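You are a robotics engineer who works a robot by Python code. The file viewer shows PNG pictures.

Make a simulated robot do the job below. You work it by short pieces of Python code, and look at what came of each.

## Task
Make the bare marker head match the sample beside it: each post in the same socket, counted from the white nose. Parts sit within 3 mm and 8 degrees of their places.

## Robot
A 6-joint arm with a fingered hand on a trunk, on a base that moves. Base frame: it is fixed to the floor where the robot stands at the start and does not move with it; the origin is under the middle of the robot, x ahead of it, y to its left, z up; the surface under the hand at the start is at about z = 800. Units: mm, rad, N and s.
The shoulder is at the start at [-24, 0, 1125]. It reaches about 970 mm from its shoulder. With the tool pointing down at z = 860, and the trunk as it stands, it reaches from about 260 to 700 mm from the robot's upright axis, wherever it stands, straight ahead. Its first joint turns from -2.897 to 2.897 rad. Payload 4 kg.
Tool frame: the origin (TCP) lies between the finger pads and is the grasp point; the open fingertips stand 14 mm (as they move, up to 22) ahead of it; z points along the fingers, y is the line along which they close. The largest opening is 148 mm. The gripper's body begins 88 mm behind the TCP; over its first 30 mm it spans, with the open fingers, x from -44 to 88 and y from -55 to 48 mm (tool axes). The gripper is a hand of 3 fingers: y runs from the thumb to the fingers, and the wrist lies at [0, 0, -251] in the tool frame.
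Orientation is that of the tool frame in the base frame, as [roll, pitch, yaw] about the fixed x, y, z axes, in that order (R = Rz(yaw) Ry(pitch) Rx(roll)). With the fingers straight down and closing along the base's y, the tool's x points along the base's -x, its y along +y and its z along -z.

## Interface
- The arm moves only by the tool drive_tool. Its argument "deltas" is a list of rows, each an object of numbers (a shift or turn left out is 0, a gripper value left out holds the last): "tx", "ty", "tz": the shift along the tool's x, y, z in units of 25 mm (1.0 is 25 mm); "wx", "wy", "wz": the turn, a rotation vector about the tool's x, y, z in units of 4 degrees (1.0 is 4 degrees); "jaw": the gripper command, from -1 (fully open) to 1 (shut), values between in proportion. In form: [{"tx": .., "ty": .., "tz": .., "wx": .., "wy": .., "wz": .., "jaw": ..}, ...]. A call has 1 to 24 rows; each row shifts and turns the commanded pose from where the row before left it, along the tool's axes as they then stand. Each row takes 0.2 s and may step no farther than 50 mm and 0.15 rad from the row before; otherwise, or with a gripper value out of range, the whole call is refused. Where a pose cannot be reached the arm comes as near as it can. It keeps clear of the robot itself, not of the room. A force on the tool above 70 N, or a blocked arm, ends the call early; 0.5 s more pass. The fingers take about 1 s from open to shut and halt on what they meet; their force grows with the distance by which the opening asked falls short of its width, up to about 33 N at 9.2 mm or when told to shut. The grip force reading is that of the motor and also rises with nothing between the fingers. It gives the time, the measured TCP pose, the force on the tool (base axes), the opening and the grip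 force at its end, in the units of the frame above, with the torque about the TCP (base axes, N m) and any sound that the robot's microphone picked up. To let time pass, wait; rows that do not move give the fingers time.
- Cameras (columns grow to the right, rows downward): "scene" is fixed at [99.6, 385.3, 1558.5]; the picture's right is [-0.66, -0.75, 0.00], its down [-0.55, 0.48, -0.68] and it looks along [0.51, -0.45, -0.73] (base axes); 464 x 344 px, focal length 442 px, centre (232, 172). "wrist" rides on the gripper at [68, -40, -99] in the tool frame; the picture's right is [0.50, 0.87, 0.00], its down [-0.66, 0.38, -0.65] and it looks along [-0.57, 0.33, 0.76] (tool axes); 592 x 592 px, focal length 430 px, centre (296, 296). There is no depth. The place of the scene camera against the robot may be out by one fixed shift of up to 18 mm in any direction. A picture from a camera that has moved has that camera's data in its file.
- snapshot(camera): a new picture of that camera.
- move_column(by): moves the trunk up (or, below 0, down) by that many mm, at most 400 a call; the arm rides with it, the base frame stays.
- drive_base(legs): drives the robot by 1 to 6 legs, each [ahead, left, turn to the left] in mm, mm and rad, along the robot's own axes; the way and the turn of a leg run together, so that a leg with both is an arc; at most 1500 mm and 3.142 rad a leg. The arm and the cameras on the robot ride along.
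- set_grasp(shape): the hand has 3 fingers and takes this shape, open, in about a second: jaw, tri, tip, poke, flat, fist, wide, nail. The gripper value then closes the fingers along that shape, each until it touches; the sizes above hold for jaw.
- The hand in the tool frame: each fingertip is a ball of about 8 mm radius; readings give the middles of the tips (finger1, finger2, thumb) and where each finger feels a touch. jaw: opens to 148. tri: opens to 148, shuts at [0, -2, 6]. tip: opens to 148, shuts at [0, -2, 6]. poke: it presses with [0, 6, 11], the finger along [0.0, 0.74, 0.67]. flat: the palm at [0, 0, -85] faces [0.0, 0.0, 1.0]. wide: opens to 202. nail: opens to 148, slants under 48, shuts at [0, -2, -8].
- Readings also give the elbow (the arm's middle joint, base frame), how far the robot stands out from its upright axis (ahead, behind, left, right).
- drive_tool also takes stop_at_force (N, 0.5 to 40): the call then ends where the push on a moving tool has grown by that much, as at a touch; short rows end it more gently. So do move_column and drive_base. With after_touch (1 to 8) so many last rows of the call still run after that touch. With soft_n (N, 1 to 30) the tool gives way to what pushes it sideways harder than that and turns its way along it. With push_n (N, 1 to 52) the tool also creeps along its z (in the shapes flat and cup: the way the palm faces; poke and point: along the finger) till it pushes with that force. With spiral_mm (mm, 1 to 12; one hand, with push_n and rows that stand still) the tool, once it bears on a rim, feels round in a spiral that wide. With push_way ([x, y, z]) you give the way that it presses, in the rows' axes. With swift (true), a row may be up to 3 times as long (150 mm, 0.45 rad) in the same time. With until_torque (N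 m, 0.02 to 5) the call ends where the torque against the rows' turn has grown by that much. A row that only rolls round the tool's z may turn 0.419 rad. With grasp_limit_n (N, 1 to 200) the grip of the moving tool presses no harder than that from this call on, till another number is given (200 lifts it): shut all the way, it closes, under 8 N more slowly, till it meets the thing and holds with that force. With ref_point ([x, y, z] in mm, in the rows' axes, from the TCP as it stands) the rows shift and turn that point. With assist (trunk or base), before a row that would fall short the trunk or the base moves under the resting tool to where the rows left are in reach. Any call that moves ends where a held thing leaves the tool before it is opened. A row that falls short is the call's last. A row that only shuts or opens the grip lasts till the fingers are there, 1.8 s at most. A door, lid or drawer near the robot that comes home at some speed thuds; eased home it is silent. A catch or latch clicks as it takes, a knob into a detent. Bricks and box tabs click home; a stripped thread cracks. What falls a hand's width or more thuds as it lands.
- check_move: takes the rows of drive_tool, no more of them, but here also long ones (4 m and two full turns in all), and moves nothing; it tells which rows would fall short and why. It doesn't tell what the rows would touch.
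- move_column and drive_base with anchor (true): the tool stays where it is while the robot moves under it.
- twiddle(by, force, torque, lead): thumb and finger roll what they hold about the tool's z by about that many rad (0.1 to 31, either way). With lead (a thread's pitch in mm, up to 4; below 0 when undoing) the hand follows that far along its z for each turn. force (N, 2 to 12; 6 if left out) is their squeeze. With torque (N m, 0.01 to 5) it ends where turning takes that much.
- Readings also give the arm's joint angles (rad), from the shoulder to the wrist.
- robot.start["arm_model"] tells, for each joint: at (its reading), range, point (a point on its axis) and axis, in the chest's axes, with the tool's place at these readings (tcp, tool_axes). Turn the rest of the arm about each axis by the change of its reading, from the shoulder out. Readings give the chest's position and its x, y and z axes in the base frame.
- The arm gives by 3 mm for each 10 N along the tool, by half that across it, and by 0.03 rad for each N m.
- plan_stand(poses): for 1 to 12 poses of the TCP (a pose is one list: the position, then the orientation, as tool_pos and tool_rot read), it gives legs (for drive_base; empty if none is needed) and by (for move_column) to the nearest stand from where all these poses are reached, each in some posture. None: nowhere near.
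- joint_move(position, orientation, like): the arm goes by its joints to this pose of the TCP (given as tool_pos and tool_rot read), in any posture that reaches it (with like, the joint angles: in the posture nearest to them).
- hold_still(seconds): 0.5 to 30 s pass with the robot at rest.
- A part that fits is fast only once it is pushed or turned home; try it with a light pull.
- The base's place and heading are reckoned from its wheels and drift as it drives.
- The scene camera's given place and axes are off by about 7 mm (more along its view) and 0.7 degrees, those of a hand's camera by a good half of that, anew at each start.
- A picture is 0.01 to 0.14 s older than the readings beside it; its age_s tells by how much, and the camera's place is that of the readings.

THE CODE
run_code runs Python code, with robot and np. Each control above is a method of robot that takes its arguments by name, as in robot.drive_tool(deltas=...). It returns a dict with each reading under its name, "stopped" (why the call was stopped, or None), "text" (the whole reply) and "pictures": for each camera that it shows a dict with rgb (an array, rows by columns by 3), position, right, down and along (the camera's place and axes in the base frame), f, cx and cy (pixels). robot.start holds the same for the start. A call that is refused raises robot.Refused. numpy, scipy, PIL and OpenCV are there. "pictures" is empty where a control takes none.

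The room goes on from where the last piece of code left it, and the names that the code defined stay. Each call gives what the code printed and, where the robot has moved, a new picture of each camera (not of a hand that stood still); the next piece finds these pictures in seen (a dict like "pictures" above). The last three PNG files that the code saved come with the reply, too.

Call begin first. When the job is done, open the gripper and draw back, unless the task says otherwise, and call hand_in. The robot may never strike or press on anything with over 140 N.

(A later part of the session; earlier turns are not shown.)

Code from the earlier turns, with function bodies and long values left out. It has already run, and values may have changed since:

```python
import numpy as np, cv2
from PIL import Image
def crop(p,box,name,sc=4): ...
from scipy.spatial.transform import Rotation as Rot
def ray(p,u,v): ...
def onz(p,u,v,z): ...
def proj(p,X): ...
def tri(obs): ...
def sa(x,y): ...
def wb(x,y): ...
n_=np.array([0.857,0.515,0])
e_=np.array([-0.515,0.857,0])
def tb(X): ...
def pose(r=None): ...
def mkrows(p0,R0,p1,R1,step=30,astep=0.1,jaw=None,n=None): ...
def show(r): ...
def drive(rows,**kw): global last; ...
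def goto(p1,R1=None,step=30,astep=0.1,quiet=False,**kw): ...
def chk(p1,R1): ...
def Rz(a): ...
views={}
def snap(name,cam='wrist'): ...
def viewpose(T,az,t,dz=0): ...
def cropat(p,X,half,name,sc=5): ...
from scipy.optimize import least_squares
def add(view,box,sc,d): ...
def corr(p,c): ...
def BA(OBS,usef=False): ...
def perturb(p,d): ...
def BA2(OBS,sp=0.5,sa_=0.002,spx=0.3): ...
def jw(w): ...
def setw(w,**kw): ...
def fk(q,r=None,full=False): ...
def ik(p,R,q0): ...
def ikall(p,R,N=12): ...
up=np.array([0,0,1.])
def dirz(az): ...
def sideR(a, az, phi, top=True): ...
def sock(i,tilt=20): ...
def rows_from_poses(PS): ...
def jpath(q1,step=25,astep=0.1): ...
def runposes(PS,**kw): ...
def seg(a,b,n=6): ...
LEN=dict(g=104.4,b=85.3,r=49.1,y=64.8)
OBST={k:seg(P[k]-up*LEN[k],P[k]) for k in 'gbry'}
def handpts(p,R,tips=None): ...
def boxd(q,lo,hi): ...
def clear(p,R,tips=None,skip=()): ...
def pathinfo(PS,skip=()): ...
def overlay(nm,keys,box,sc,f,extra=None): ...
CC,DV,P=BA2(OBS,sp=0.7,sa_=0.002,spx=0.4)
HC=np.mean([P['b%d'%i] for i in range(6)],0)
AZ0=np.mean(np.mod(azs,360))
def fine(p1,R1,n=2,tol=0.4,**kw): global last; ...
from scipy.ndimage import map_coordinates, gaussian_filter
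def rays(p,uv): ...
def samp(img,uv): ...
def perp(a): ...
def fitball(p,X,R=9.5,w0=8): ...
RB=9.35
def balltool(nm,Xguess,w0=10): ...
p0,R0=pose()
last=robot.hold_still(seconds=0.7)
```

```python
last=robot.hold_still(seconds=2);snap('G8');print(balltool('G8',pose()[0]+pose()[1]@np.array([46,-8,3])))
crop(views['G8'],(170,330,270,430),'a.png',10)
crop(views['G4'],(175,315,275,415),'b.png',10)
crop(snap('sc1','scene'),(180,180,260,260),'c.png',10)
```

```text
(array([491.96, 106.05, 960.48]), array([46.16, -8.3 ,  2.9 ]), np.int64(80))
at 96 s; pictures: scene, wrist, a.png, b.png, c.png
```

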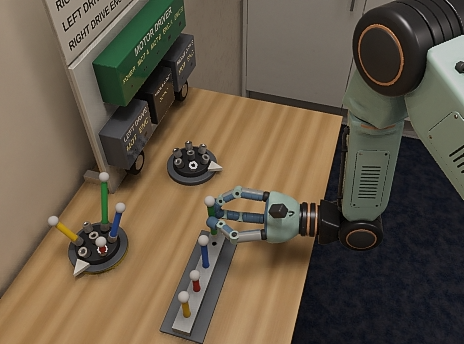

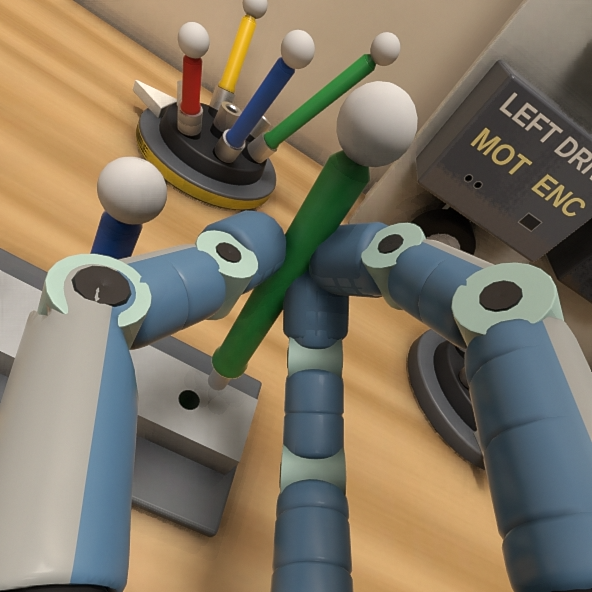

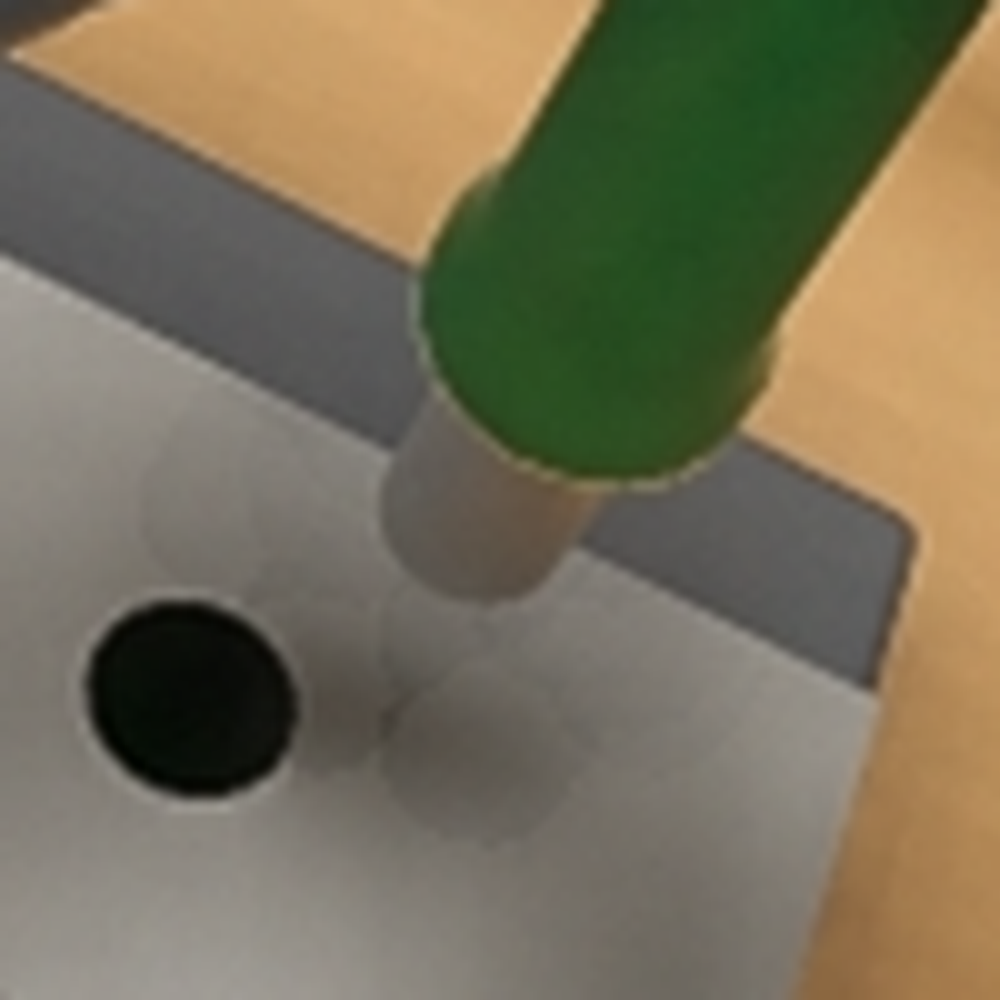

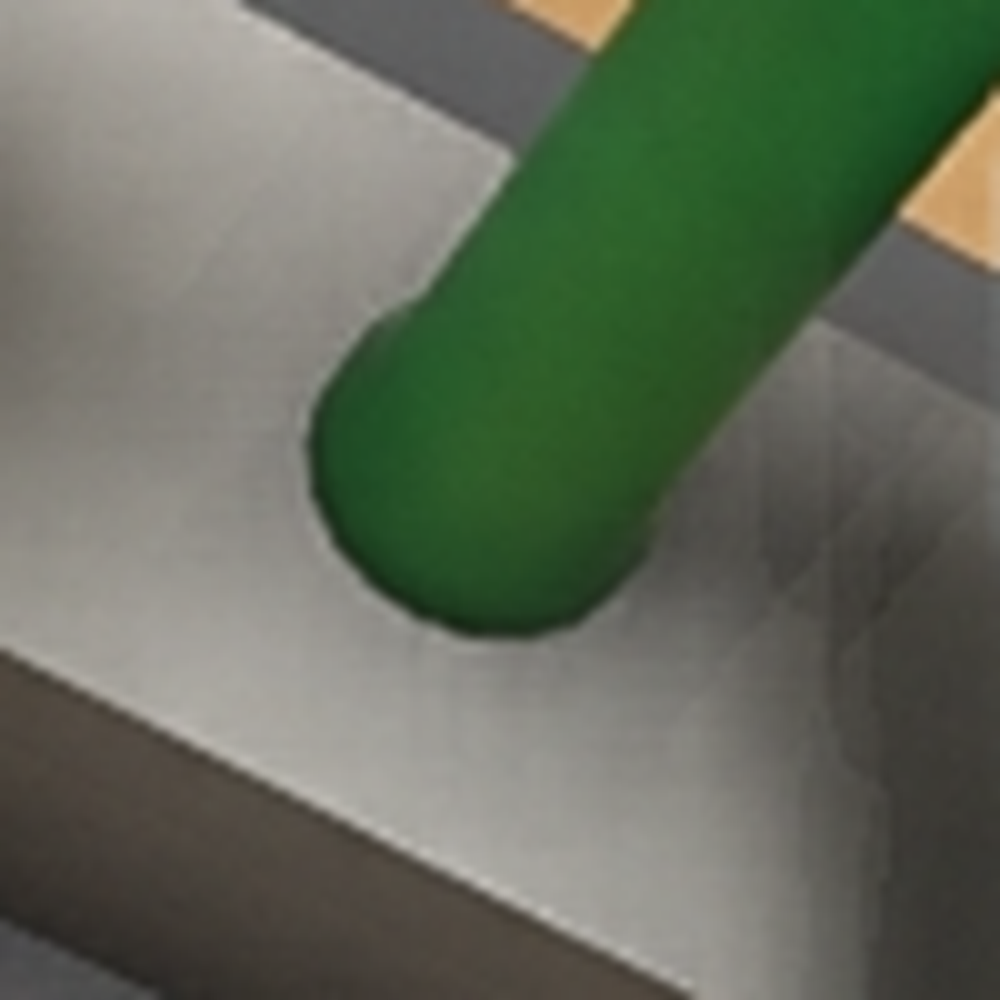

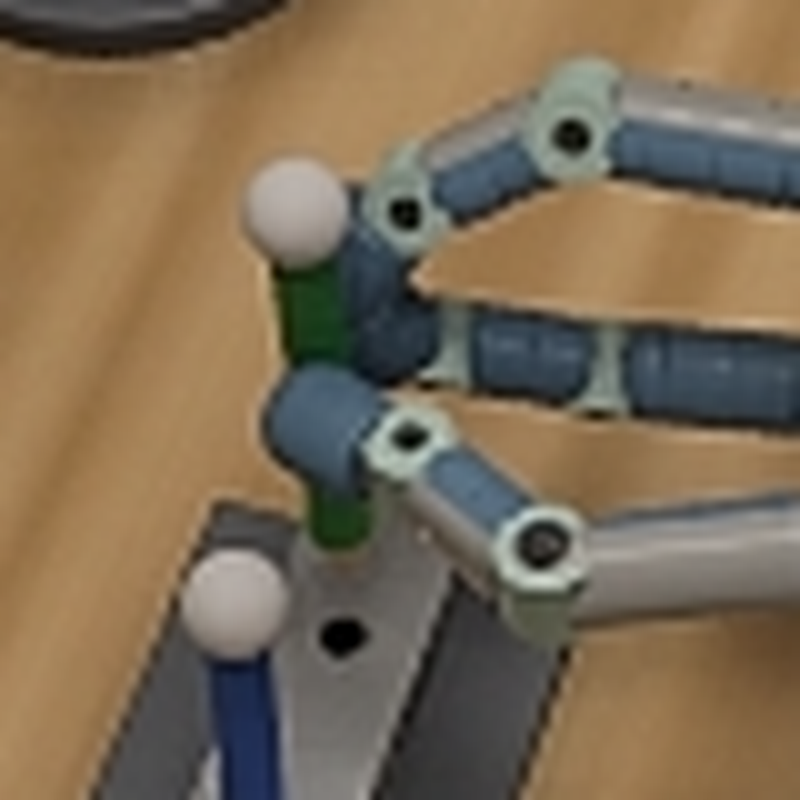

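```python
def circ(c,a,r,th,ref):
    u=ref-a*(ref@a);u/=np.linalg.norm(u);v=np.cross(a,u)
    return c+r*(np.cos(th)[:,None]*u+np.sin(th)[:,None]*v)
def sil(cam,B,a,r,ts):
    w=cam-B;w=w-a*(w@a);D=np.linalg.norm(w);w/=D;v=np.cross(a,w);c=r/D;s_=np.sqrt(1-c*c)
    return [B-np.outer(ts,a)+r*(c*w+sg*s_*v) for sg in(1,-1)]
def ballc(cam,B,R,n=48):
    d=B-cam;D=np.linalg.norm(d);d/=D
    return circ(B-d*R*R/D,d,R*np.sqrt(1-(R/D)**2),np.linspace(0,2*np.pi,n),np.array([.3,.5,.81]))
DIM=dict(rs=5.95,rc=6.8,rp=3.9,lp=14.)
def postcurves(cam,B,a,L,D=DIM,pin=True,ball=True):
    C=[]
    if ball:C.append(ballc(cam,B,RB))
    C+=sil(cam,B,a,D['rs'],np.linspace(20,L-8,int(L/2.5)))
    th=np.linspace(-1.45,1.45,20)
    C.append(circ(B-a*L,a,D['rc'],th,cam-B))
    if pin:
        C+=sil(cam,B,a,D['rp'],np.linspace(L+7,L+D['lp']-1,6))
        C.append(circ(B-a*(L+D['lp']),a,D['rp'],np.linspace(-1.3,1.3,14),cam-B))
    return C
def edgefit(p,fun,x0,prior=None,ws=(6,4,2.5,1.5,1.5),gmin=3,mask=None):
    img=gaussian_filter(p['rgb'].astype(float),(0.6,0.6,0));x=np.array(x0,float)
    for w in ws:
        U=[proj(p,c) for c in fun(x)];N=[]
        for u in U:
            t=np.gradient(u,axis=0);t/=np.linalg.norm(t,axis=1)[:,None]+1e-9;N.append(t[:,::-1]*[1,-1])
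        U=np.vstack(U);N=np.vstack(N);off=np.linspace(-w,w,int(10*w)+1)
        I=samp(img,U[:,None]+N[:,None]*off[None,:,None])
        g=np.linalg.norm(np.gradient(I,off,axis=1),axis=2);j=g.argmax(1)
        ok=(j>0)&(j<len(off)-1)&(g.max(1)>gmin*2)&(U.min(1)>2)&(U.max(1)<p['rgb'].shape[1]-2)
        if mask is not None:ok&=mask(U)
        E=U+N*off[j][:,None]
        def f(x):
            r=((np.vstack([proj(p,c) for c in fun(x)])-E)*N).sum(1)[ok]/0.3
            return np.r_[r,prior(x)] if prior else r
        o=least_squares(f,x,loss='cauchy',f_scale=1.2,x_scale='jac');x=o.x
    r=o.fun[:ok.sum()]*0.3
    try:sd=np.sqrt(np.diag(np.linalg.inv(o.jac.T@o.jac)))
    except Exception:sd=None
    return x,dict(n=len(U),inl=int((np.abs(r)<0.5).sum()),sd=sd)
def draw(p,curves,box,sc,f,marks=()):
    box=tuple(int(b) for b in box)
    im=np.array(Image.fromarray(p['rgb']).crop(box).resize(((box[2]-box[0])*sc,(box[3]-box[1])*sc),Image.LANCZOS))
    for c in curves:
        for u in (proj(p,c)-box[:2])*sc: cv2.circle(im,(int(round(u[0])),int(round(u[1]))),1,(255,0,255),-1)
    for x in marks:
        u=(proj(p,x)-box[:2])*sc;cv2.drawMarker(im,(int(round(u[0])),int(round(u[1]))),(0,255,255),cv2.MARKER_CROSS,11,1)
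    Image.fromarray(im).save(f)
def tilt(a0,x):
    u,v=perp(a0);a=a0+x[0]*u+x[1]*v;return a/np.linalg.norm(a)
# dimensions, from the post standing in the rack
for v in ['G4','G3','G2']:
    p=corr(views[v],CC);B0=balltool(v,P['g'])[0]
    fun=lambda x:postcurves(p['position'],x[:3],tilt(up,x[3:5]),x[5],dict(DIM,rs=x[6],rc=x[7]),pin=False)
    x,i=edgefit(p,fun,np.r_[B0,0,0,104.4,5.9,6.8],prior=lambda x:x[3:5]/0.003);print(v,x,tilt(up,x[3:5]),i)
# held post
p=corr(views['G8'],CC);B0=np.array([491.96,106.05,960.48])
S0_=tri([(p,229.8,362.5),(dict(position=B0+[2,-8,0],along=-up,right=e_,down=n_,f=1,cx=0,cy=0),0,0)])[0]
o,d=ray(p,229.8,362.5);t=np.linspace(130,220,901);X=o+np.outer(t,d);j=np.argmin(np.abs(np.linalg.norm(X-B0,axis=1)-104.4));a0=(B0-X[j])/104.4;print(a0)
fun=lambda x:postcurves(p['position'],x[:3],tilt(a0,x[3:5]),x[5],dict(rs=x[6],rc=x[7],rp=x[8],lp=x[9]))
x,i=edgefit(p,fun,np.r_[B0,0,0,104.4,5.9,6.8,3.9,14],prior=lambda x:[(x[5]-104.4)/0.1]);print(x,tilt(a0,x[3:5]),i)
draw(p,fun(x),(190,70,430,410),4,'a.png')
```

```text
Traceback (most recent call last):
  File "code25", line 37, in edgefit
    o=least_squares(f,x,loss='cauchy',f_scale=1.2,x_scale='jac');x=o.x
  File "code25", line 35, in f
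    r=((np.vstack([proj(p,c) for c in fun(x)])-E)*N).sum(1)[ok]/0.3
                                      ~~~^^^
  File "code25", line 55, in <lambda>
    fun=lambda x:postcurves(p['position'],x[:3],tilt(up,x[3:5]),x[5],dict(DIM,rs=x[6],rc=x[7]),pin=False)
                 ~~~~~~~~~~^^^^^^^^^^^^^^^^^^^^^^^^^^^^^^^^^^^^^^^^^^^^^^^^^^^^^^^^^^^^^^^^^^^^^^^^^^^^^^
  File "code25", line 15, in postcurves
    C+=sil(cam,B,a,D['rs'],np.linspace(20,L-8,int(L/2.5)))
                           ~~~~~~~~~~~^^^^^^^^^^^^^^^^^^^
ValueError: Number of samples, -30089304200, must be non-negative.
at 96 s; pictures: none, as the robot has not moved
```

```python
def postcurves(cam,B,a,L,D=DIM,pin=True,ball=True):
    C=[]
    if ball:C.append(ballc(cam,B,RB))
    C+=sil(cam,B,a,D['rs'],np.linspace(20,L-8,30))
    th=np.linspace(-1.45,1.45,20)
    C.append(circ(B-a*L,a,D['rc'],th,cam-B))
    if pin:
        C+=sil(cam,B,a,D['rp'],np.linspace(L+8,L+D['lp']-1,6))
        C.append(circ(B-a*(L+D['lp']),a,D['rp'],np.linspace(-1.3,1.3,14),cam-B))
    return C
for v in ['G4','G3','G2']:
    p=corr(views[v],CC);B0=balltool(v,P['g'])[0]
    o,d=ray(p,*{'G4':(223.3,362),'G3':(238.5,287),'G2':(188.7,363.5)}[v]);S_=tri([(p,*{'G4':(223.3,362),'G3':(238.5,287),'G2':(188.7,363.5)}[v]),(dict(position=B0,along=-up,right=e_,down=n_,f=1,cx=0,cy=0),0,0)])[0]
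    a0=(B0-S_)/np.linalg.norm(B0-S_)
    fun=lambda x:postcurves(p['position'],x[:3],tilt(a0,x[3:5]),x[5],dict(DIM,rs=x[6],rc=x[7]),pin=False)
    x,i=edgefit(p,fun,np.r_[B0,0,0,104.4,5.9,6.8],prior=lambda x:np.r_[tilt(a0,x[3:5])[:2]/0.005,(x[5]-104.4)/3,x[6]-6,x[7]-6.8],ws=(3,2,1.5,1.5));print(v,x,tilt(a0,x[3:5]),i)
p=corr(views['G8'],CC);B0=np.array([491.96,106.05,960.48])
def axis_from(p,B0,uv,L):
    o,d=ray(p,*uv);w=B0-o;b=w@d;t=b+np.sqrt(max(0,L*L-(w@w-b*b)));a=B0-(o+t*d);return a/np.linalg.norm(a)
a0=axis_from(p,B0,(229.8,362.5),104.4);print(a0)
fun=lambda x:postcurves(p['position'],x[:3],tilt(a0,x[3:5]),x[5],dict(rs=x[6],rc=x[7],rp=x[8],lp=x[9]))
x,i=edgefit(p,fun,np.r_[B0,0,0,104.4,5.9,6.8,3.9,14],prior=lambda x:[(x[5]-104.4)/0.1,x[6]-6,x[7]-6.8,x[8]-4,(x[9]-14)/5],ws=(3,2,1.5,1.5));print(x,tilt(a0,x[3:5]),i)
draw(p,fun(x),(190,70,430,410),4,'a.png')
```

```text
G4 [492.45 101.27 925.31   0.     0.   102.54   5.85   6.84] [-0. -0.  1.] {'n': 128, 'inl': 122, 'sd': array([0.15, 0.06, 0.04, 0.  , 0.  , 0.8 , 0.03, 0.09])}
G3 [490.97 102.2  925.93   0.    -0.   102.48   5.83   6.78] [-0.  0.  1.] {'n': 128, 'inl': 116, 'sd': array([0.27, 0.13, 0.08, 0.  , 0.  , 0.52, 0.02, 0.11])}
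G2 [492.09 102.28 927.56  -0.     0.   102.04   5.8    6.84] [-0. -0.  1.] {'n': 128, 'inl': 114, 'sd': array([0.42, 0.2 , 0.32, 0.  , 0.  , 0.79, 0.03, 0.11])}
[-0.05  0.06  1.  ]
[491.93 106.03 960.48  -0.    -0.   104.39   5.9    6.79   4.1   14.41] [-0.05  0.06  1.  ] {'n': 154, 'inl': 122, 'sd': array([0.15, 0.06, 0.05, 0.  , 0.  , 0.1 , 0.02, 0.11, 0.05, 0.27])}
at 96 s; pictures: a.png
```

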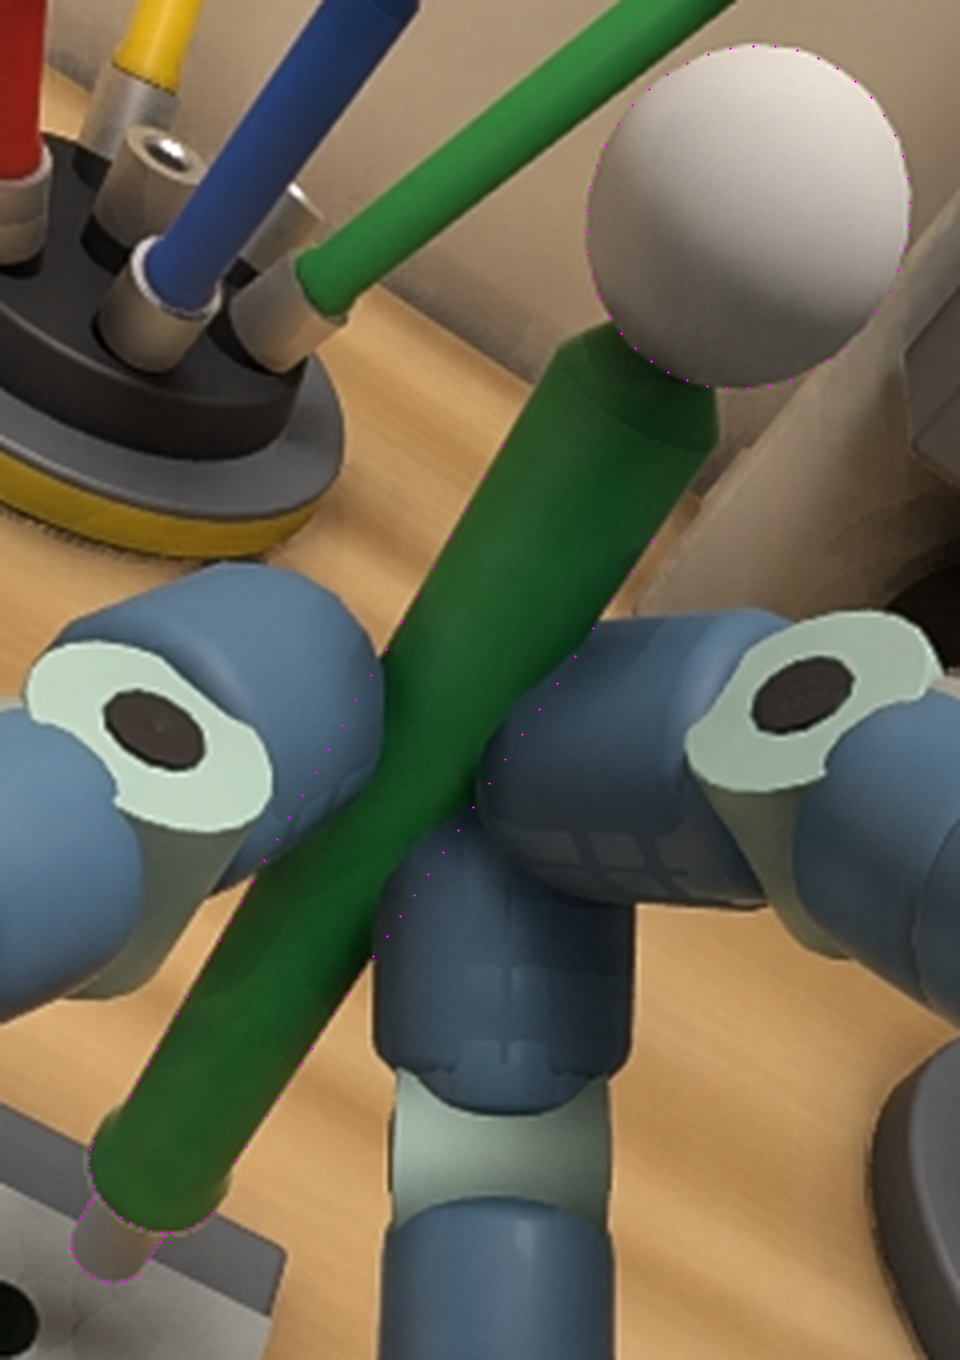

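```python
LA={k:LEN[k]-2.0 for k in LEN}
fun=lambda x:postcurves(p['position'],x[:3],tilt(a0,x[3:5]),x[5],dict(rs=x[6],rc=x[7],rp=x[8],lp=x[9]))
x,i=edgefit(p,fun,np.r_[B0,0,0,102.4,5.85,6.8,4,14],prior=lambda x:[(x[5]-102.4)/0.05,(x[6]-5.83)/.05,(x[7]-6.82)/.05,x[8]-4,(x[9]-14)/5],ws=(6,4,3,2,1.5,1.5));print(x,np.round(tilt(a0,x[3:5]),4).tolist(),i)
DIM=dict(rs=5.85,rc=6.8,rp=x[8],lp=x[9])
HD=dict(RM=36.55,tl=20.,ro=8.7,ri=4.9,dz=3.8,rb=64.,zb=-34.,rd=48.,zd=-34.)
def headsocks(c,yaw,H=HD,rot=None):
    S=[]
    for i in range(6):
        d=dirz(yaw+60*i);S.append((H['RM']*d,d*np.sin(np.radians(H['tl']))+up*np.cos(np.radians(H['tl']))))
    S.append((up*H['dz'],up))
    Rr=np.eye(3) if rot is None else Rot.from_rotvec(rot).as_matrix()
    return [(c+Rr@m,Rr@a) for m,a in S]
def headcurves(cam,c,yaw,H=HD,rot=None,skip=()):
    C=[];th=np.linspace(0,2*np.pi,28,endpoint=False)
    for i,(m,a) in enumerate(headsocks(c,yaw,H,rot)):
        if i in skip:continue
        C.append(circ(m,a,H['ro'],th,cam-m));C.append(circ(m,a,H['ri'],th[::2],cam-m))
        C+=sil(cam,m,a,H['ro'],np.linspace(2,11,5))
    return C
for v in ['B2','B3','B4']:
    p=corr(views[v],CC)
    fun=lambda x:headcurves(p['position'],x[:3],x[3],dict(HD,tl=x[4],ro=x[5],ri=x[6],dz=x[7]))
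    x,i=edgefit(p,fun,np.r_[HC-DV[v][:3],AZ0,20,8.7,4.9,3.8],ws=(3,2,1.5,1.2),gmin=2);print(v,x,i)
draw(p,fun(x),(220,220,380,360),6,'a.png')
```

```text
[491.91 106.02 960.48  -0.01  -0.01 102.4    5.86   6.77   4.05  14.03] [-0.0323, 0.0656, 0.9973] {'n': 154, 'inl': 124, 'sd': array([0.15, 0.07, 0.05, 0.  , 0.  , 0.05, 0.02, 0.1 , 0.05, 0.25])}
B2 [700.28   0.03 845.37 211.43  20.65   8.58   5.23   4.01] {'n': 364, 'inl': 287, 'sd': array([0.05, 0.11, 0.13, 0.04, 0.26, 0.02, 0.03, 0.08])}
B3 [699.09  -0.88 845.25 211.54  20.09   8.52   5.31   4.01] {'n': 364, 'inl': 313, 'sd': array([0.07, 0.04, 0.09, 0.03, 0.22, 0.02, 0.03, 0.07])}
B4 [701.55  -0.27 845.48 211.47  20.33   8.53   5.29   3.96] {'n': 364, 'inl': 304, 'sd': array([0.1 , 0.03, 0.12, 0.04, 0.25, 0.02, 0.03, 0.09])}
at 96 s; pictures: a.png
```

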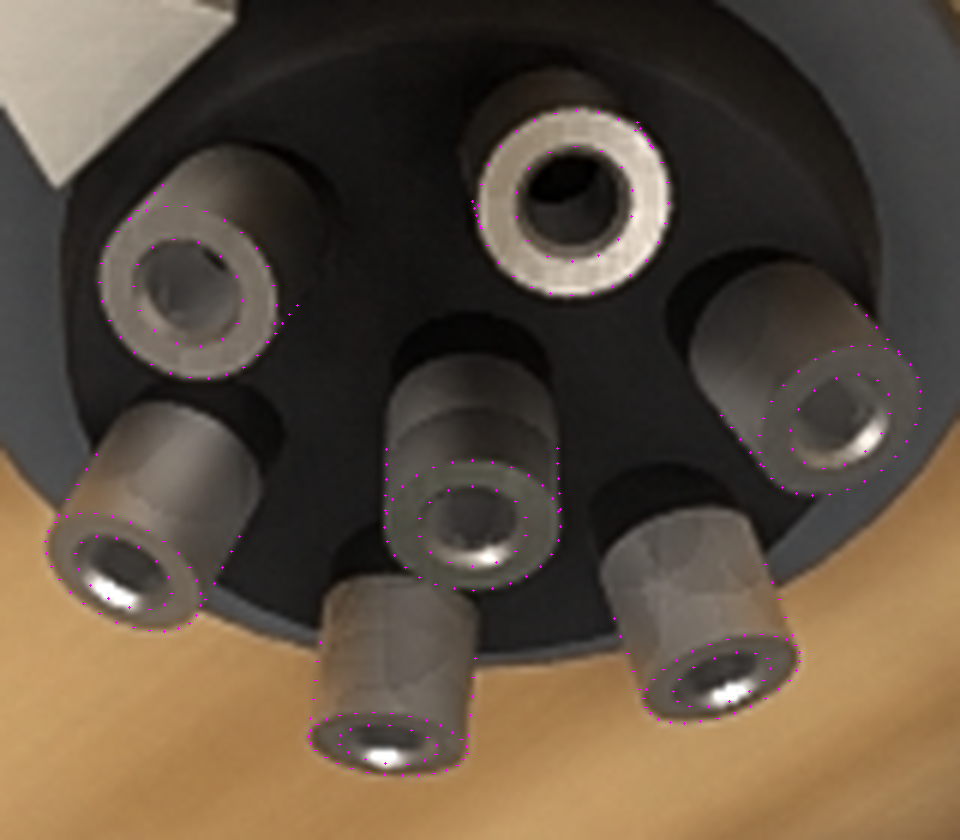

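```python
HD.update(ro=8.53,ri=5.3,dz=4.0);DIM=dict(rs=5.85,rc=6.8,rp=4.03,lp=14.0);HC=np.array([700.3,-0.3,845.3]);AZ0=211.45
def fitpost(p,B0,a0,L,ws=(6,4,3,2,1.5,1.5),pin=True,ball=True):
    fun=lambda x:postcurves(p['position'],x[:3],tilt(a0,x[3:5]),L,DIM,pin=pin,ball=ball)
    x,i=edgefit(p,fun,np.r_[B0,0,0],ws=ws,prior=lambda x:np.r_[(x[:3]-B0)/5,x[3:]/0.1]);return x[:3],tilt(a0,x[3:5]),i,fun(x)
def fithead(p,c0,ws=(5,3,2,1.5,1.2),skip=()):
    fun=lambda x:headcurves(p['position'],x[:3],x[3],rot=np.r_[x[4:6],0],skip=skip)
    x,i=edgefit(p,fun,np.r_[c0,AZ0,0,0],ws=ws,gmin=2,prior=lambda x:np.r_[(x[:3]-c0)/5,(x[3]-AZ0)/1,x[4:]/0.003])
    return x,headsocks(x[:3],x[3],rot=np.r_[x[4:6],0]),i,fun(x)
p=corr(views['G8'],CC);B,a,i,_=fitpost(p,np.array([491.9,106,960.5]),np.array([-.0323,.0656,.9973]),LA['g'])
tp,R=p['tool'];HELD=dict(k='g',B=R.T@(B-tp),a=R.T@a);print(HELD)
def tip_t():return HELD['B']-HELD['a']*(LA[HELD['k']]+DIM['lp'])
def align(a,b):
    v=np.cross(a,b);s_=np.linalg.norm(v)
    return np.eye(3) if s_<1e-9 else Rot.from_rotvec(v/s_*np.arctan2(s_,a@b)).as_matrix()
def place(T,a,Rnom):
    R=align(Rnom@HELD['a'],a)@Rnom;return T-R@tip_t(),R
def line(A,Bp,step=15,astep=0.07):
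    (p0,R0),(p1,R1)=A,Bp;rv=Rot.from_matrix(R0.T@R1).as_rotvec()
    N=int(max(1,np.ceil(np.linalg.norm(p1-p0)/step),np.ceil(np.linalg.norm(rv)/astep)))
    return [(p0+(p1-p0)*t,R0@Rot.from_rotvec(rv*t).as_matrix()) for t in np.linspace(0,1,N+1)]
def qtrack(PS):
    q=np.array(last['joint angles']);Q=[];E=0
    for p,R in PS:q,e=ik(p,R,q);Q.append(q);E=max(E,e)
    Q=np.array(Q);return dict(err=round(E,1),maxstep=np.abs(np.diff(Q,axis=0)).max().round(2),end=Q[-1])
del OBST['g']
m3,a3=sock(3);_,a3i=sock(3,17)
A0=pose();A1=(A0[0]+up*45,A0[1])
A2=place(m3+up*35-n_*25,a3i,sideR(a3i,25,86))
PS=line(A0,A1)+line(A1,A2)[1:]
print(pathinfo(PS),qtrack(PS),min((p+R@tip_t())[2] for p,R in PS[3:]))
print(clear(*place(m3-a3*14,a3,sideR(a3,25,86))))
runposes(PS);last=robot.hold_still(seconds=0.5);snap('G9');print(last.get('touch'))
```

```text
{'k': 'g', 'B': array([46.18, -8.32,  2.82]), 'a': array([ 1.  , -0.07, -0.05])}
{'n': 21, 'board': 44, 'z': 870, 'posts': (np.float64(14.327185684635324), 'b')} {'err': np.float64(0.0), 'maxstep': np.float64(0.05), 'end': array([ 0.16,  0.83,  0.  ,  1.63, -0.81, -0.81,  2.04])} 880.3
{'board': np.float64(19.91390453607687), 'z': np.float64(881.8730757706844), 'posts': (np.float64(142.1030724959726), 'Sg')}
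{'stopped': None, 'clock': 99.9, 'tool_pos': [724.9, 10.7, 949.2], 'tool_rot': [-3.04, -1.228, 0.325], 'wrist_force': [0.0, 0.5, -0.1], 'wrist_torque': [0.02, -0.01, 0.01], 'grip_width': 12.3, 'grip_force': 16.0}
[0.161, 0.831, 0.0, 1.63, -0.819, -0.819, 2.04]
[None, None, [0.9, -11.3, 6.9]]
at 100 s; pictures: scene, wrist
```

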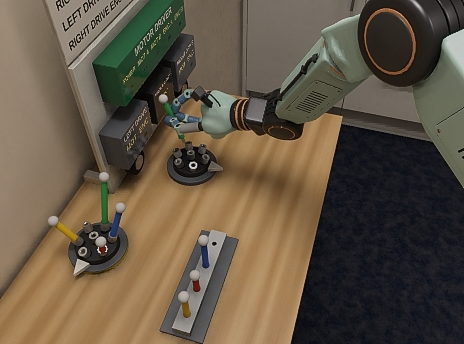

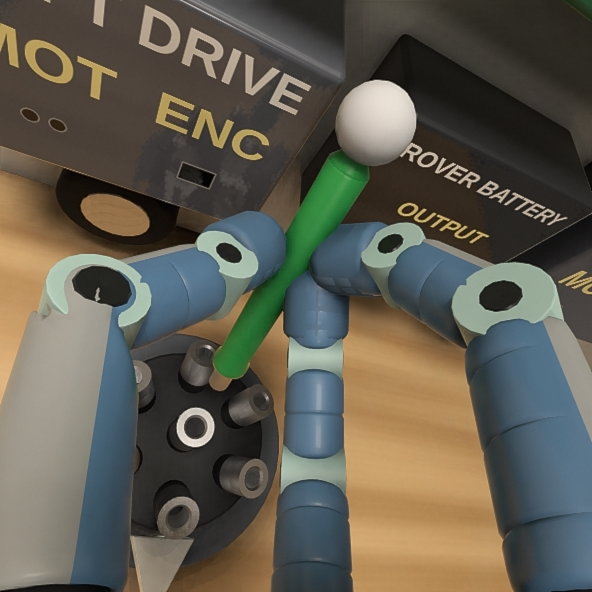

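```python
HCe=HC.copy()
def measure(i,nm='M',skip=(),f='a.png',upd=True,ball=True,half=70,ws=(5,3,2,1.5,1.2),pin=True):
    global last,HCe,MEAS
    if nm=='M':last=robot.hold_still(seconds=0.5);snap(nm)
    p=corr(views[nm],CC);tp,R=p['tool'];k=HELD['k']
    B,a,ip,cp=fitpost(p,tp+R@HELD['B'],R@HELD['a'],LA[k],ball=ball,pin=pin)
    x,S,ih,ch=fithead(p,HC,ws=ws,skip=skip)
    m,ax=S[i];T=B-a*(LA[k]+DIM['lp']);rad=dirz(AZ0+60*i);tan=np.cross(up,rad);rr=np.cross(tan,ax)
    F=np.stack([rr,tan,ax],1)
    print('post',ip['inl'],'/',ip['n'],'B_t',R.T@(B-tp),'a_t',np.round(R.T@a,3).tolist(),'| head',ih['inl'],'/',ih['n'],x[:4])
    print('tip-mouth (radial,tang,axial)',F.T@(T-m),'lean err deg',np.degrees(F.T@a)[:2],'ball',tb(B),'F',last.get('mean force'),'grip',last['grip_width'])
    if upd:HELD.update(B=R.T@(B-tp),a=R.T@a)
    MEAS=dict(m=m,ax=ax,T=T,a=a,F=F,B=B)
    c=proj(p,(m+T)/2)
    draw(p,cp+ch,(c[0]-half,c[1]-half,c[0]+half,c[1]+half),int(900/(2*half)),f,marks=[m,T])
    return MEAS
measure(3,'G9',skip=(4,5),half=110);
```

```text
post 115 / 154 B_t [46.93 -7.98  5.39] a_t [0.996, -0.08, -0.049] | head 213 / 260 [702.24  -0.67 845.82 211.45]
tip-mouth (radial,tang,axial) [-34.37   0.71  24.52] lean err deg [-3.21  0.6 ] ball [ 647.93 -359.94  991.98] F [-0.24, -0.17, -0.19] grip 12.3
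at 100 s; pictures: a.png
```

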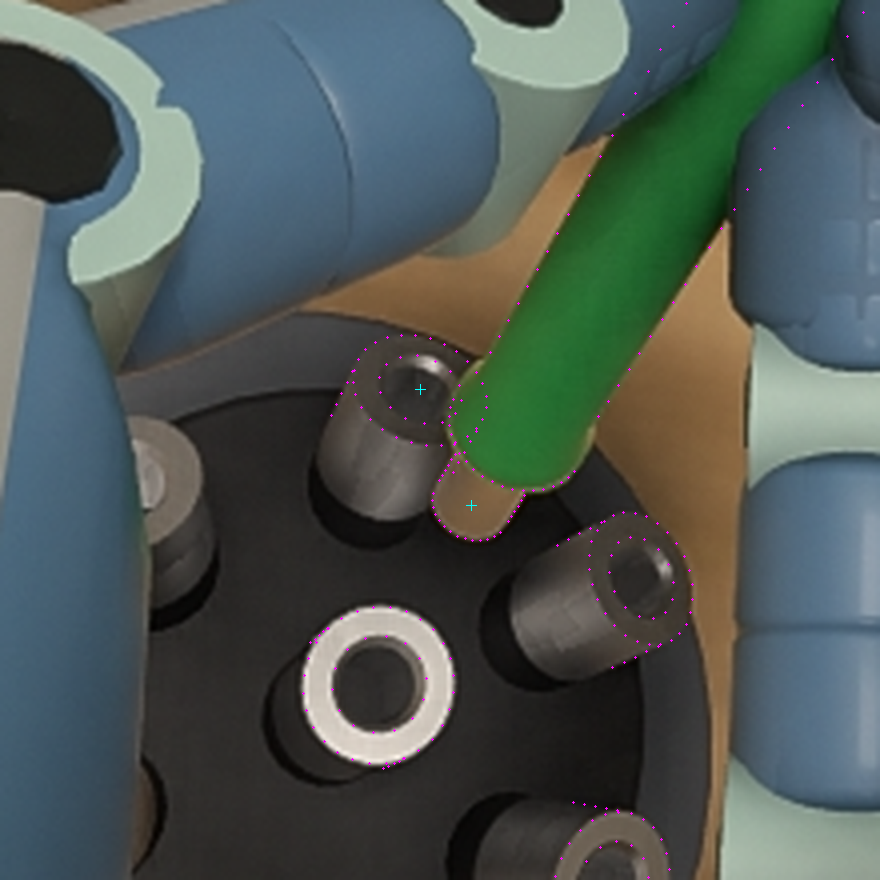

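```python
for v in ['G7','G8','G9']:
    tp,R=views[v]['tool'];print(balltool(v,tp+R@np.array([46.2,-8.3,2.9])))
p=corr(views['G9'],CC);tp,R=p['tool']
draw(p,postcurves(p['position'],tp+R@HELD['B'],R@HELD['a'],LA['g'],DIM),(310,70,440,230),7,'a.png')
p=corr(views['G8'],CC);tp,R=p['tool']
draw(p,postcurves(p['position'],tp+R@HELD['B'],R@HELD['a'],LA['g'],DIM),(310,70,440,230),7,'b.png')
```

```text
(array([491.98, 105.96, 960.47]), array([46.16, -8.3 ,  2.92]), np.int64(81))
(array([491.94, 106.03, 960.48]), array([46.17, -8.3 ,  2.87]), np.int64(78))
(array([740.91,  25.22, 991.97]), array([46.92, -7.97,  5.4 ]), np.int64(81))
at 100 s; pictures: a.png, b.png
```

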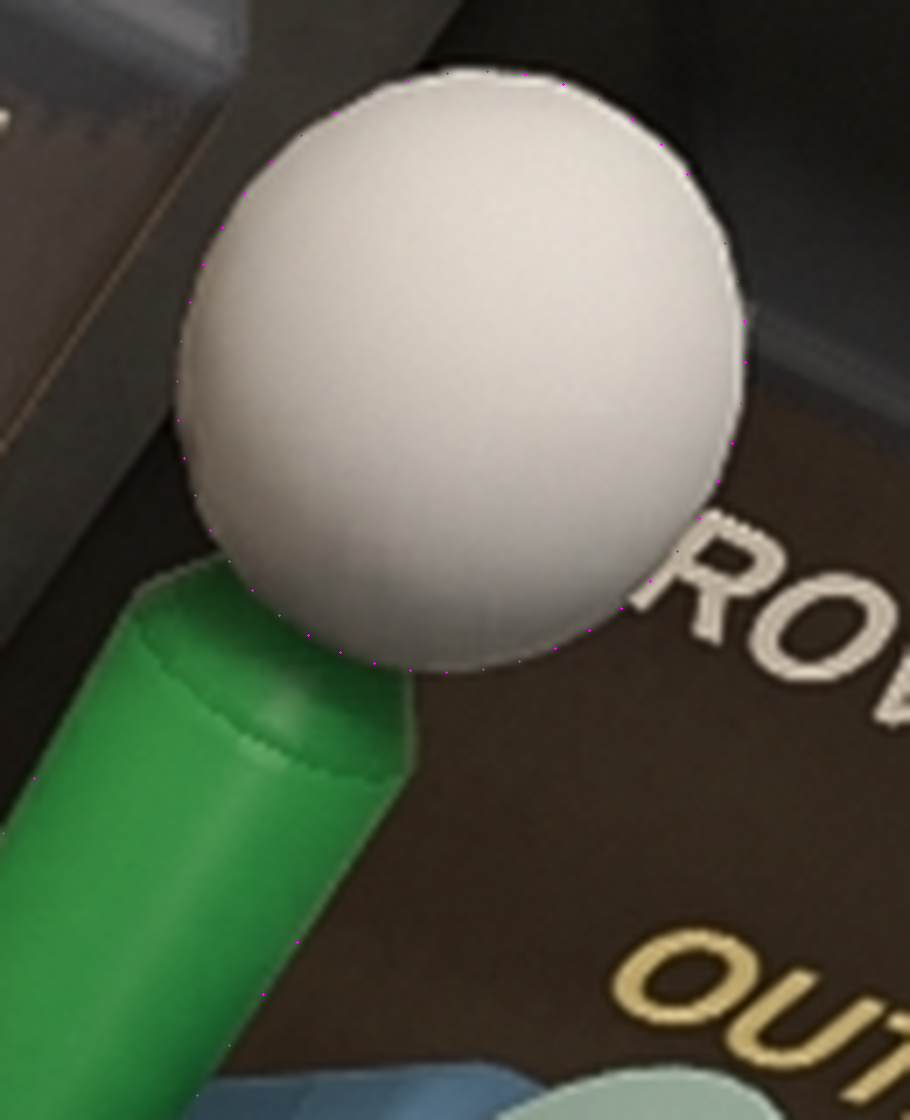

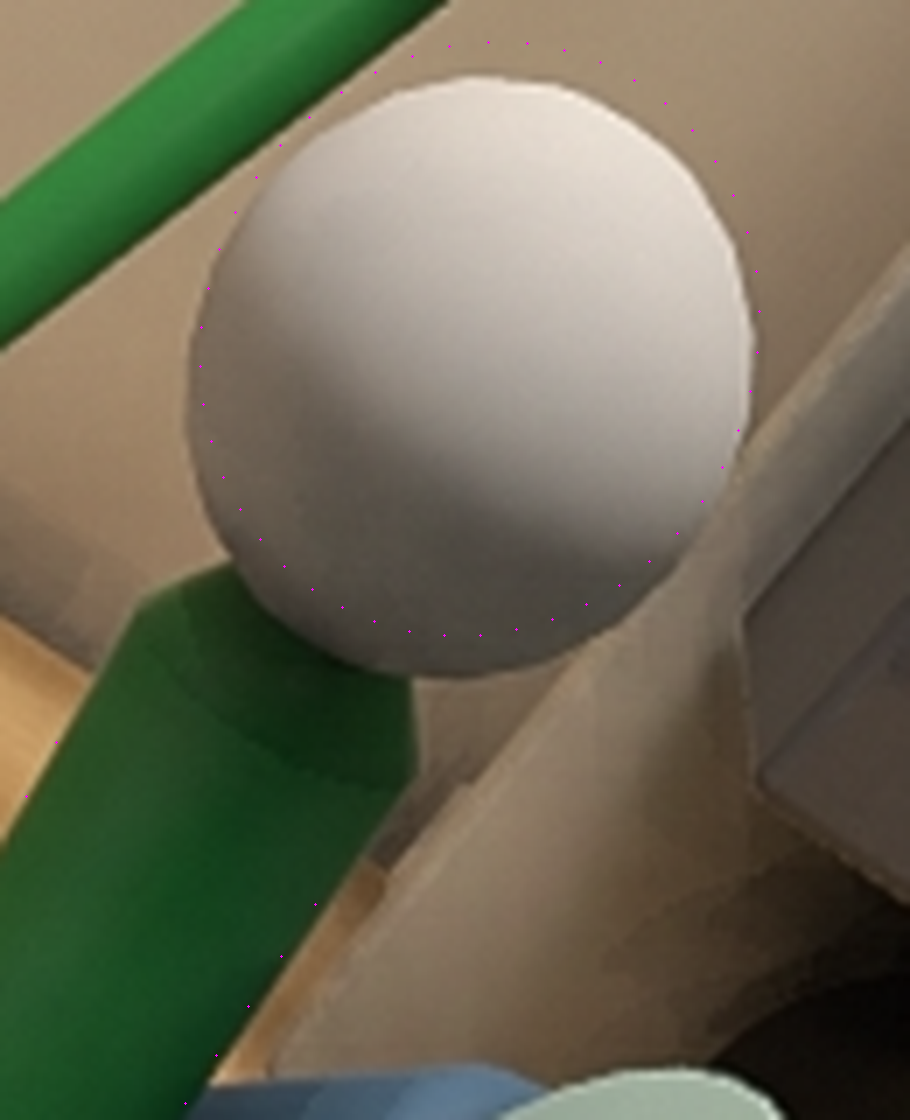

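```python
for v in views:
    if v in('tmp2','sc1'):continue
    p=views[v];tp,R=p['tool'];print(v,R.T@(p['position']-tp),np.round(R.T@p['along'],4).tolist(),np.round(R.T@p['right'],4).tolist())
r=robot.snapshot(camera='wrist');print(r.keys(),r['text'])
```

```text
W0 [ 69.47 -41.65 -97.54] [-0.5665, 0.3262, 0.7568] [0.4992, 0.8665, 0.0002]
B1 [ 69.17 -40.58 -99.29] [-0.5663, 0.3271, 0.7565] [0.5019, 0.8649, 0.0018]
B2 [ 70.05 -39.52 -98.8 ] [-0.5688, 0.3226, 0.7565] [0.496, 0.8683, 0.0026]
B3 [ 70.97 -42.46 -99.6 ] [-0.5637, 0.3285, 0.7578] [0.5022, 0.8648, -0.0011]
B4 [ 66.95 -39.78 -99.58] [-0.5657, 0.3276, 0.7567] [0.5008, 0.8656, -0.0003]
S1 [ 67.21 -40.41 -99.34] [-0.5635, 0.3288, 0.7578] [0.5008, 0.8656, -0.0031]
S2 [ 69.75 -40.3  -99.05] [-0.5689, 0.3254, 0.7552] [0.4996, 0.8662, 0.0031]
S3 [ 70.6  -39.01 -99.17] [-0.5682, 0.3227, 0.757] [0.4977, 0.8674, 0.0038]
R1 [  71.17  -38.52 -100.14] [-0.5691, 0.325, 0.7553] [0.4988, 0.8667, 0.0029]
R2 [ 68.55 -41.19 -98.9 ] [-0.5666, 0.3278, 0.756] [0.5007, 0.8656, -0.0001]
R3 [ 66.76 -41.07 -98.76] [-0.5661, 0.3289, 0.7558] [0.4987, 0.8668, -0.0037]
J40 [ 69.5  -40.62 -99.04] [-0.5683, 0.3269, 0.7551] [0.4992, 0.8665, 0.0006]
J11 [ 69.5  -40.62 -99.04] [-0.5683, 0.3269, 0.7551] [0.4992, 0.8665, 0.0006]
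J0 [ 69.5  -40.62 -99.04] [-0.5683, 0.3269, 0.7551] [0.4992, 0.8665, 0.0006]
tmp [ 69.4  -40.62 -99.04] [-0.5683, 0.3269, 0.7551] [0.4992, 0.8665, 0.0006]
G1 [  66.74  -40.33 -101.02] [-0.5659, 0.3291, 0.7559] [0.5002, 0.8659, -0.0026]
G2 [  67.81  -38.42 -100.68] [-0.5653, 0.3266, 0.7576] [0.4992, 0.8666, -0.0011]
G3 [  67.04  -38.76 -101.5 ] [-0.5656, 0.3264, 0.7573] [0.5001, 0.8659, 0.0003]
G4 [  65.69  -38.84 -100.41] [-0.5664, 0.3268, 0.7566] [0.4993, 0.8663, -0.0005]
G5 [  65.69  -38.84 -100.34] [-0.5672, 0.3269, 0.756] [0.4994, 0.8663, 0.0001]
G6 [  65.78  -38.61 -100.35] [-0.5673, 0.3252, 0.7566] [0.4994, 0.8664, 0.0019]
G7 [  68.61  -39.5  -101.57] [-0.5681, 0.3273, 0.755] [0.4994, 0.8663, 0.0003]
G8 [  68.61  -39.5  -101.57] [-0.5681, 0.3273, 0.755] [0.4995, 0.8663, 0.0003]
G9 [ 69.   -38.44 -99.32] [-0.5659, 0.3245, 0.7579] [0.4996, 0.8663, 0.0021]
dict_keys(['stopped', 'text', 'taken', 'pictures']) taken
at 100 s; pictures: none, as the robot has not moved
```

```python
vs=[v for v in views if v not in('tmp2','sc1','J11','J0','tmp','G5','G6','G8')]
CAMP0=np.mean([views[v]['tool'][1].T@(views[v]['position']-views[v]['tool'][0]) for v in vs],0)
def camM(p):
    U,_,Vt=np.linalg.svd(np.stack([p['right'],p['down'],p['along']],1));return U@Vt
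MN=Rot.from_matrix([views[v]['tool'][1].T@camM(views[v]) for v in vs]).mean().as_matrix();print(CAMP0)
def toolfromcam(p):
    R=camM(p)@MN.T;return p['position']-R@CAMP0,R
for v in views:
    if v not in('tmp2','sc1'):views[v]['tool']=toolfromcam(views[v])
def snap(name,cam='wrist'):
    p=dict(robot.snapshot(camera=cam)['pictures'][cam])
    p['tool']=toolfromcam(p) if cam=='wrist' else pose();views[name]=p;return p
p=corr(views['G9'],CC);tp,R=p['tool'];HELD['B']=R.T@(MEAS['B']-tp);HELD['a']=R.T@MEAS['a']
def relplan(Tnew,anew,nm='M',step=10,astep=0.04):
    tp,R=views[nm]['tool'];dR=align(MEAS['a'],anew)
    return line((tp,R),(Tnew+dR@(tp-MEAS['T']),dR@R),step,astep)
def aim(h,lean=0,rad=0,tang=0,nm='M',step=8,**kw):
    F=MEAS['F'];an=F@[np.sin(np.radians(lean)),0,np.cos(np.radians(lean))]
    PS=relplan(MEAS['m']+F@[rad,tang,h],an,nm,step)
    r=drive(rows_from_poses(PS),**kw);print('moved',r['stopped'],r['wrist_force'],[l for l in r['text'].split('\n') if 'sound' in l or 'heard' in l]);return r
aim(10,-3.5,rad=-8,nm='G9',stop_at_force=3)
measure(3,skip=(4,5));
```

```text
[ 68.61 -39.97 -99.65]
moved None [-0.1, -0.1, -0.3] []
post 108 / 154 B_t [46.44 -9.2   5.04] a_t [0.996, -0.08, -0.047] | head 190 / 260 [701.25  -0.49 845.75 211.46]
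tip-mouth (radial,tang,axial) [-8.56 -0.33  9.51] lean err deg [-2.91 -0.  ] ball [ 666.7  -361.38  968.87] F [0.25, 0.07, -0.2] grip 12.3
at 103 s; pictures: scene, wrist, a.png
```

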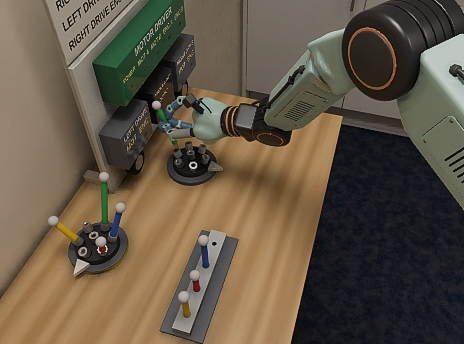

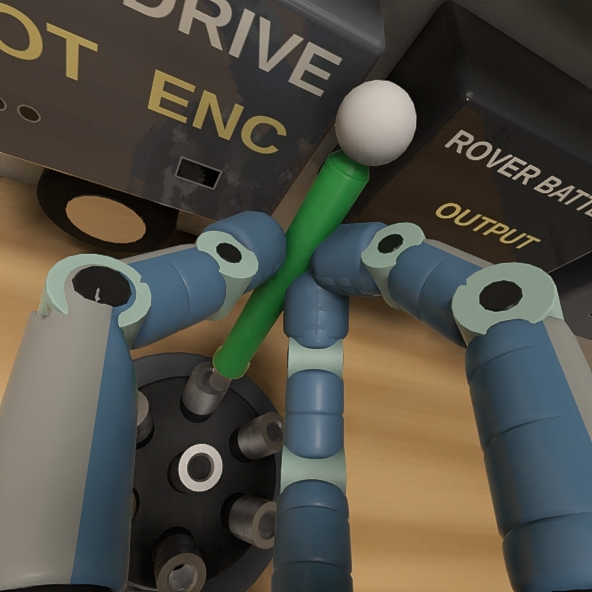

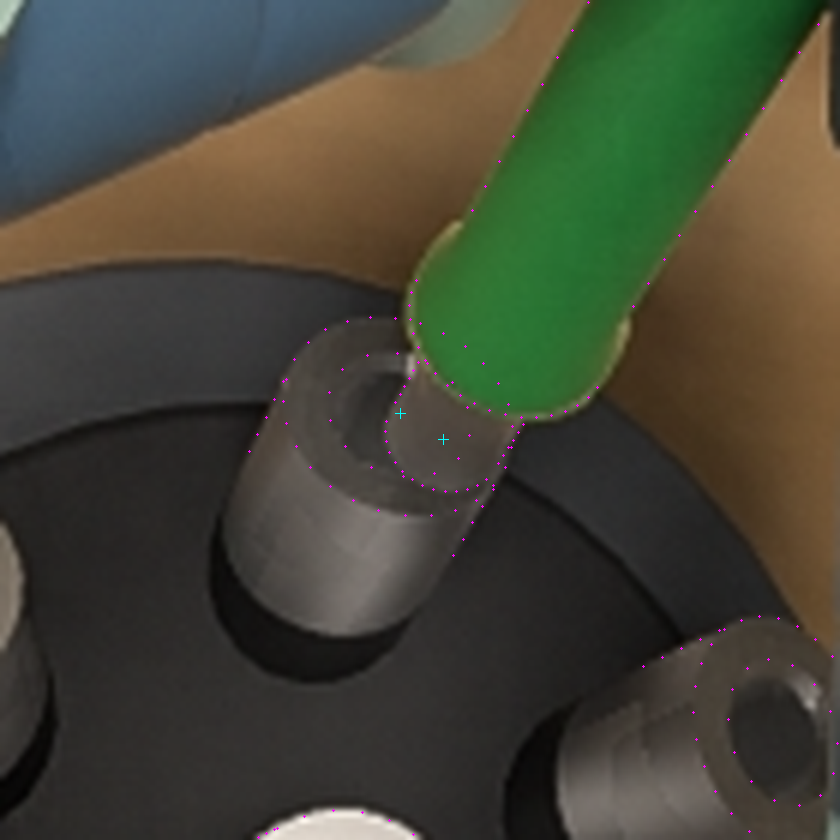

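```python
aim(2.5,-3.2,stop_at_force=2.5,step=3)
measure(3,skip=(4,5),half=50);
```

```text
moved None [0.2, 0.1, -0.7] []
post 110 / 154 B_t [46.43 -9.21  5.03] a_t [0.996, -0.08, -0.048] | head 148 / 260 [700.7   -0.48 845.08 211.33]
tip-mouth (radial,tang,axial) [0.37 0.2  3.99] lean err deg [-3.5  -0.19] ball [ 671.77 -360.98  960.17] F [-0.09, 0.03, -0.08] grip 12.3
at 104 s; pictures: scene, wrist, a.png
```

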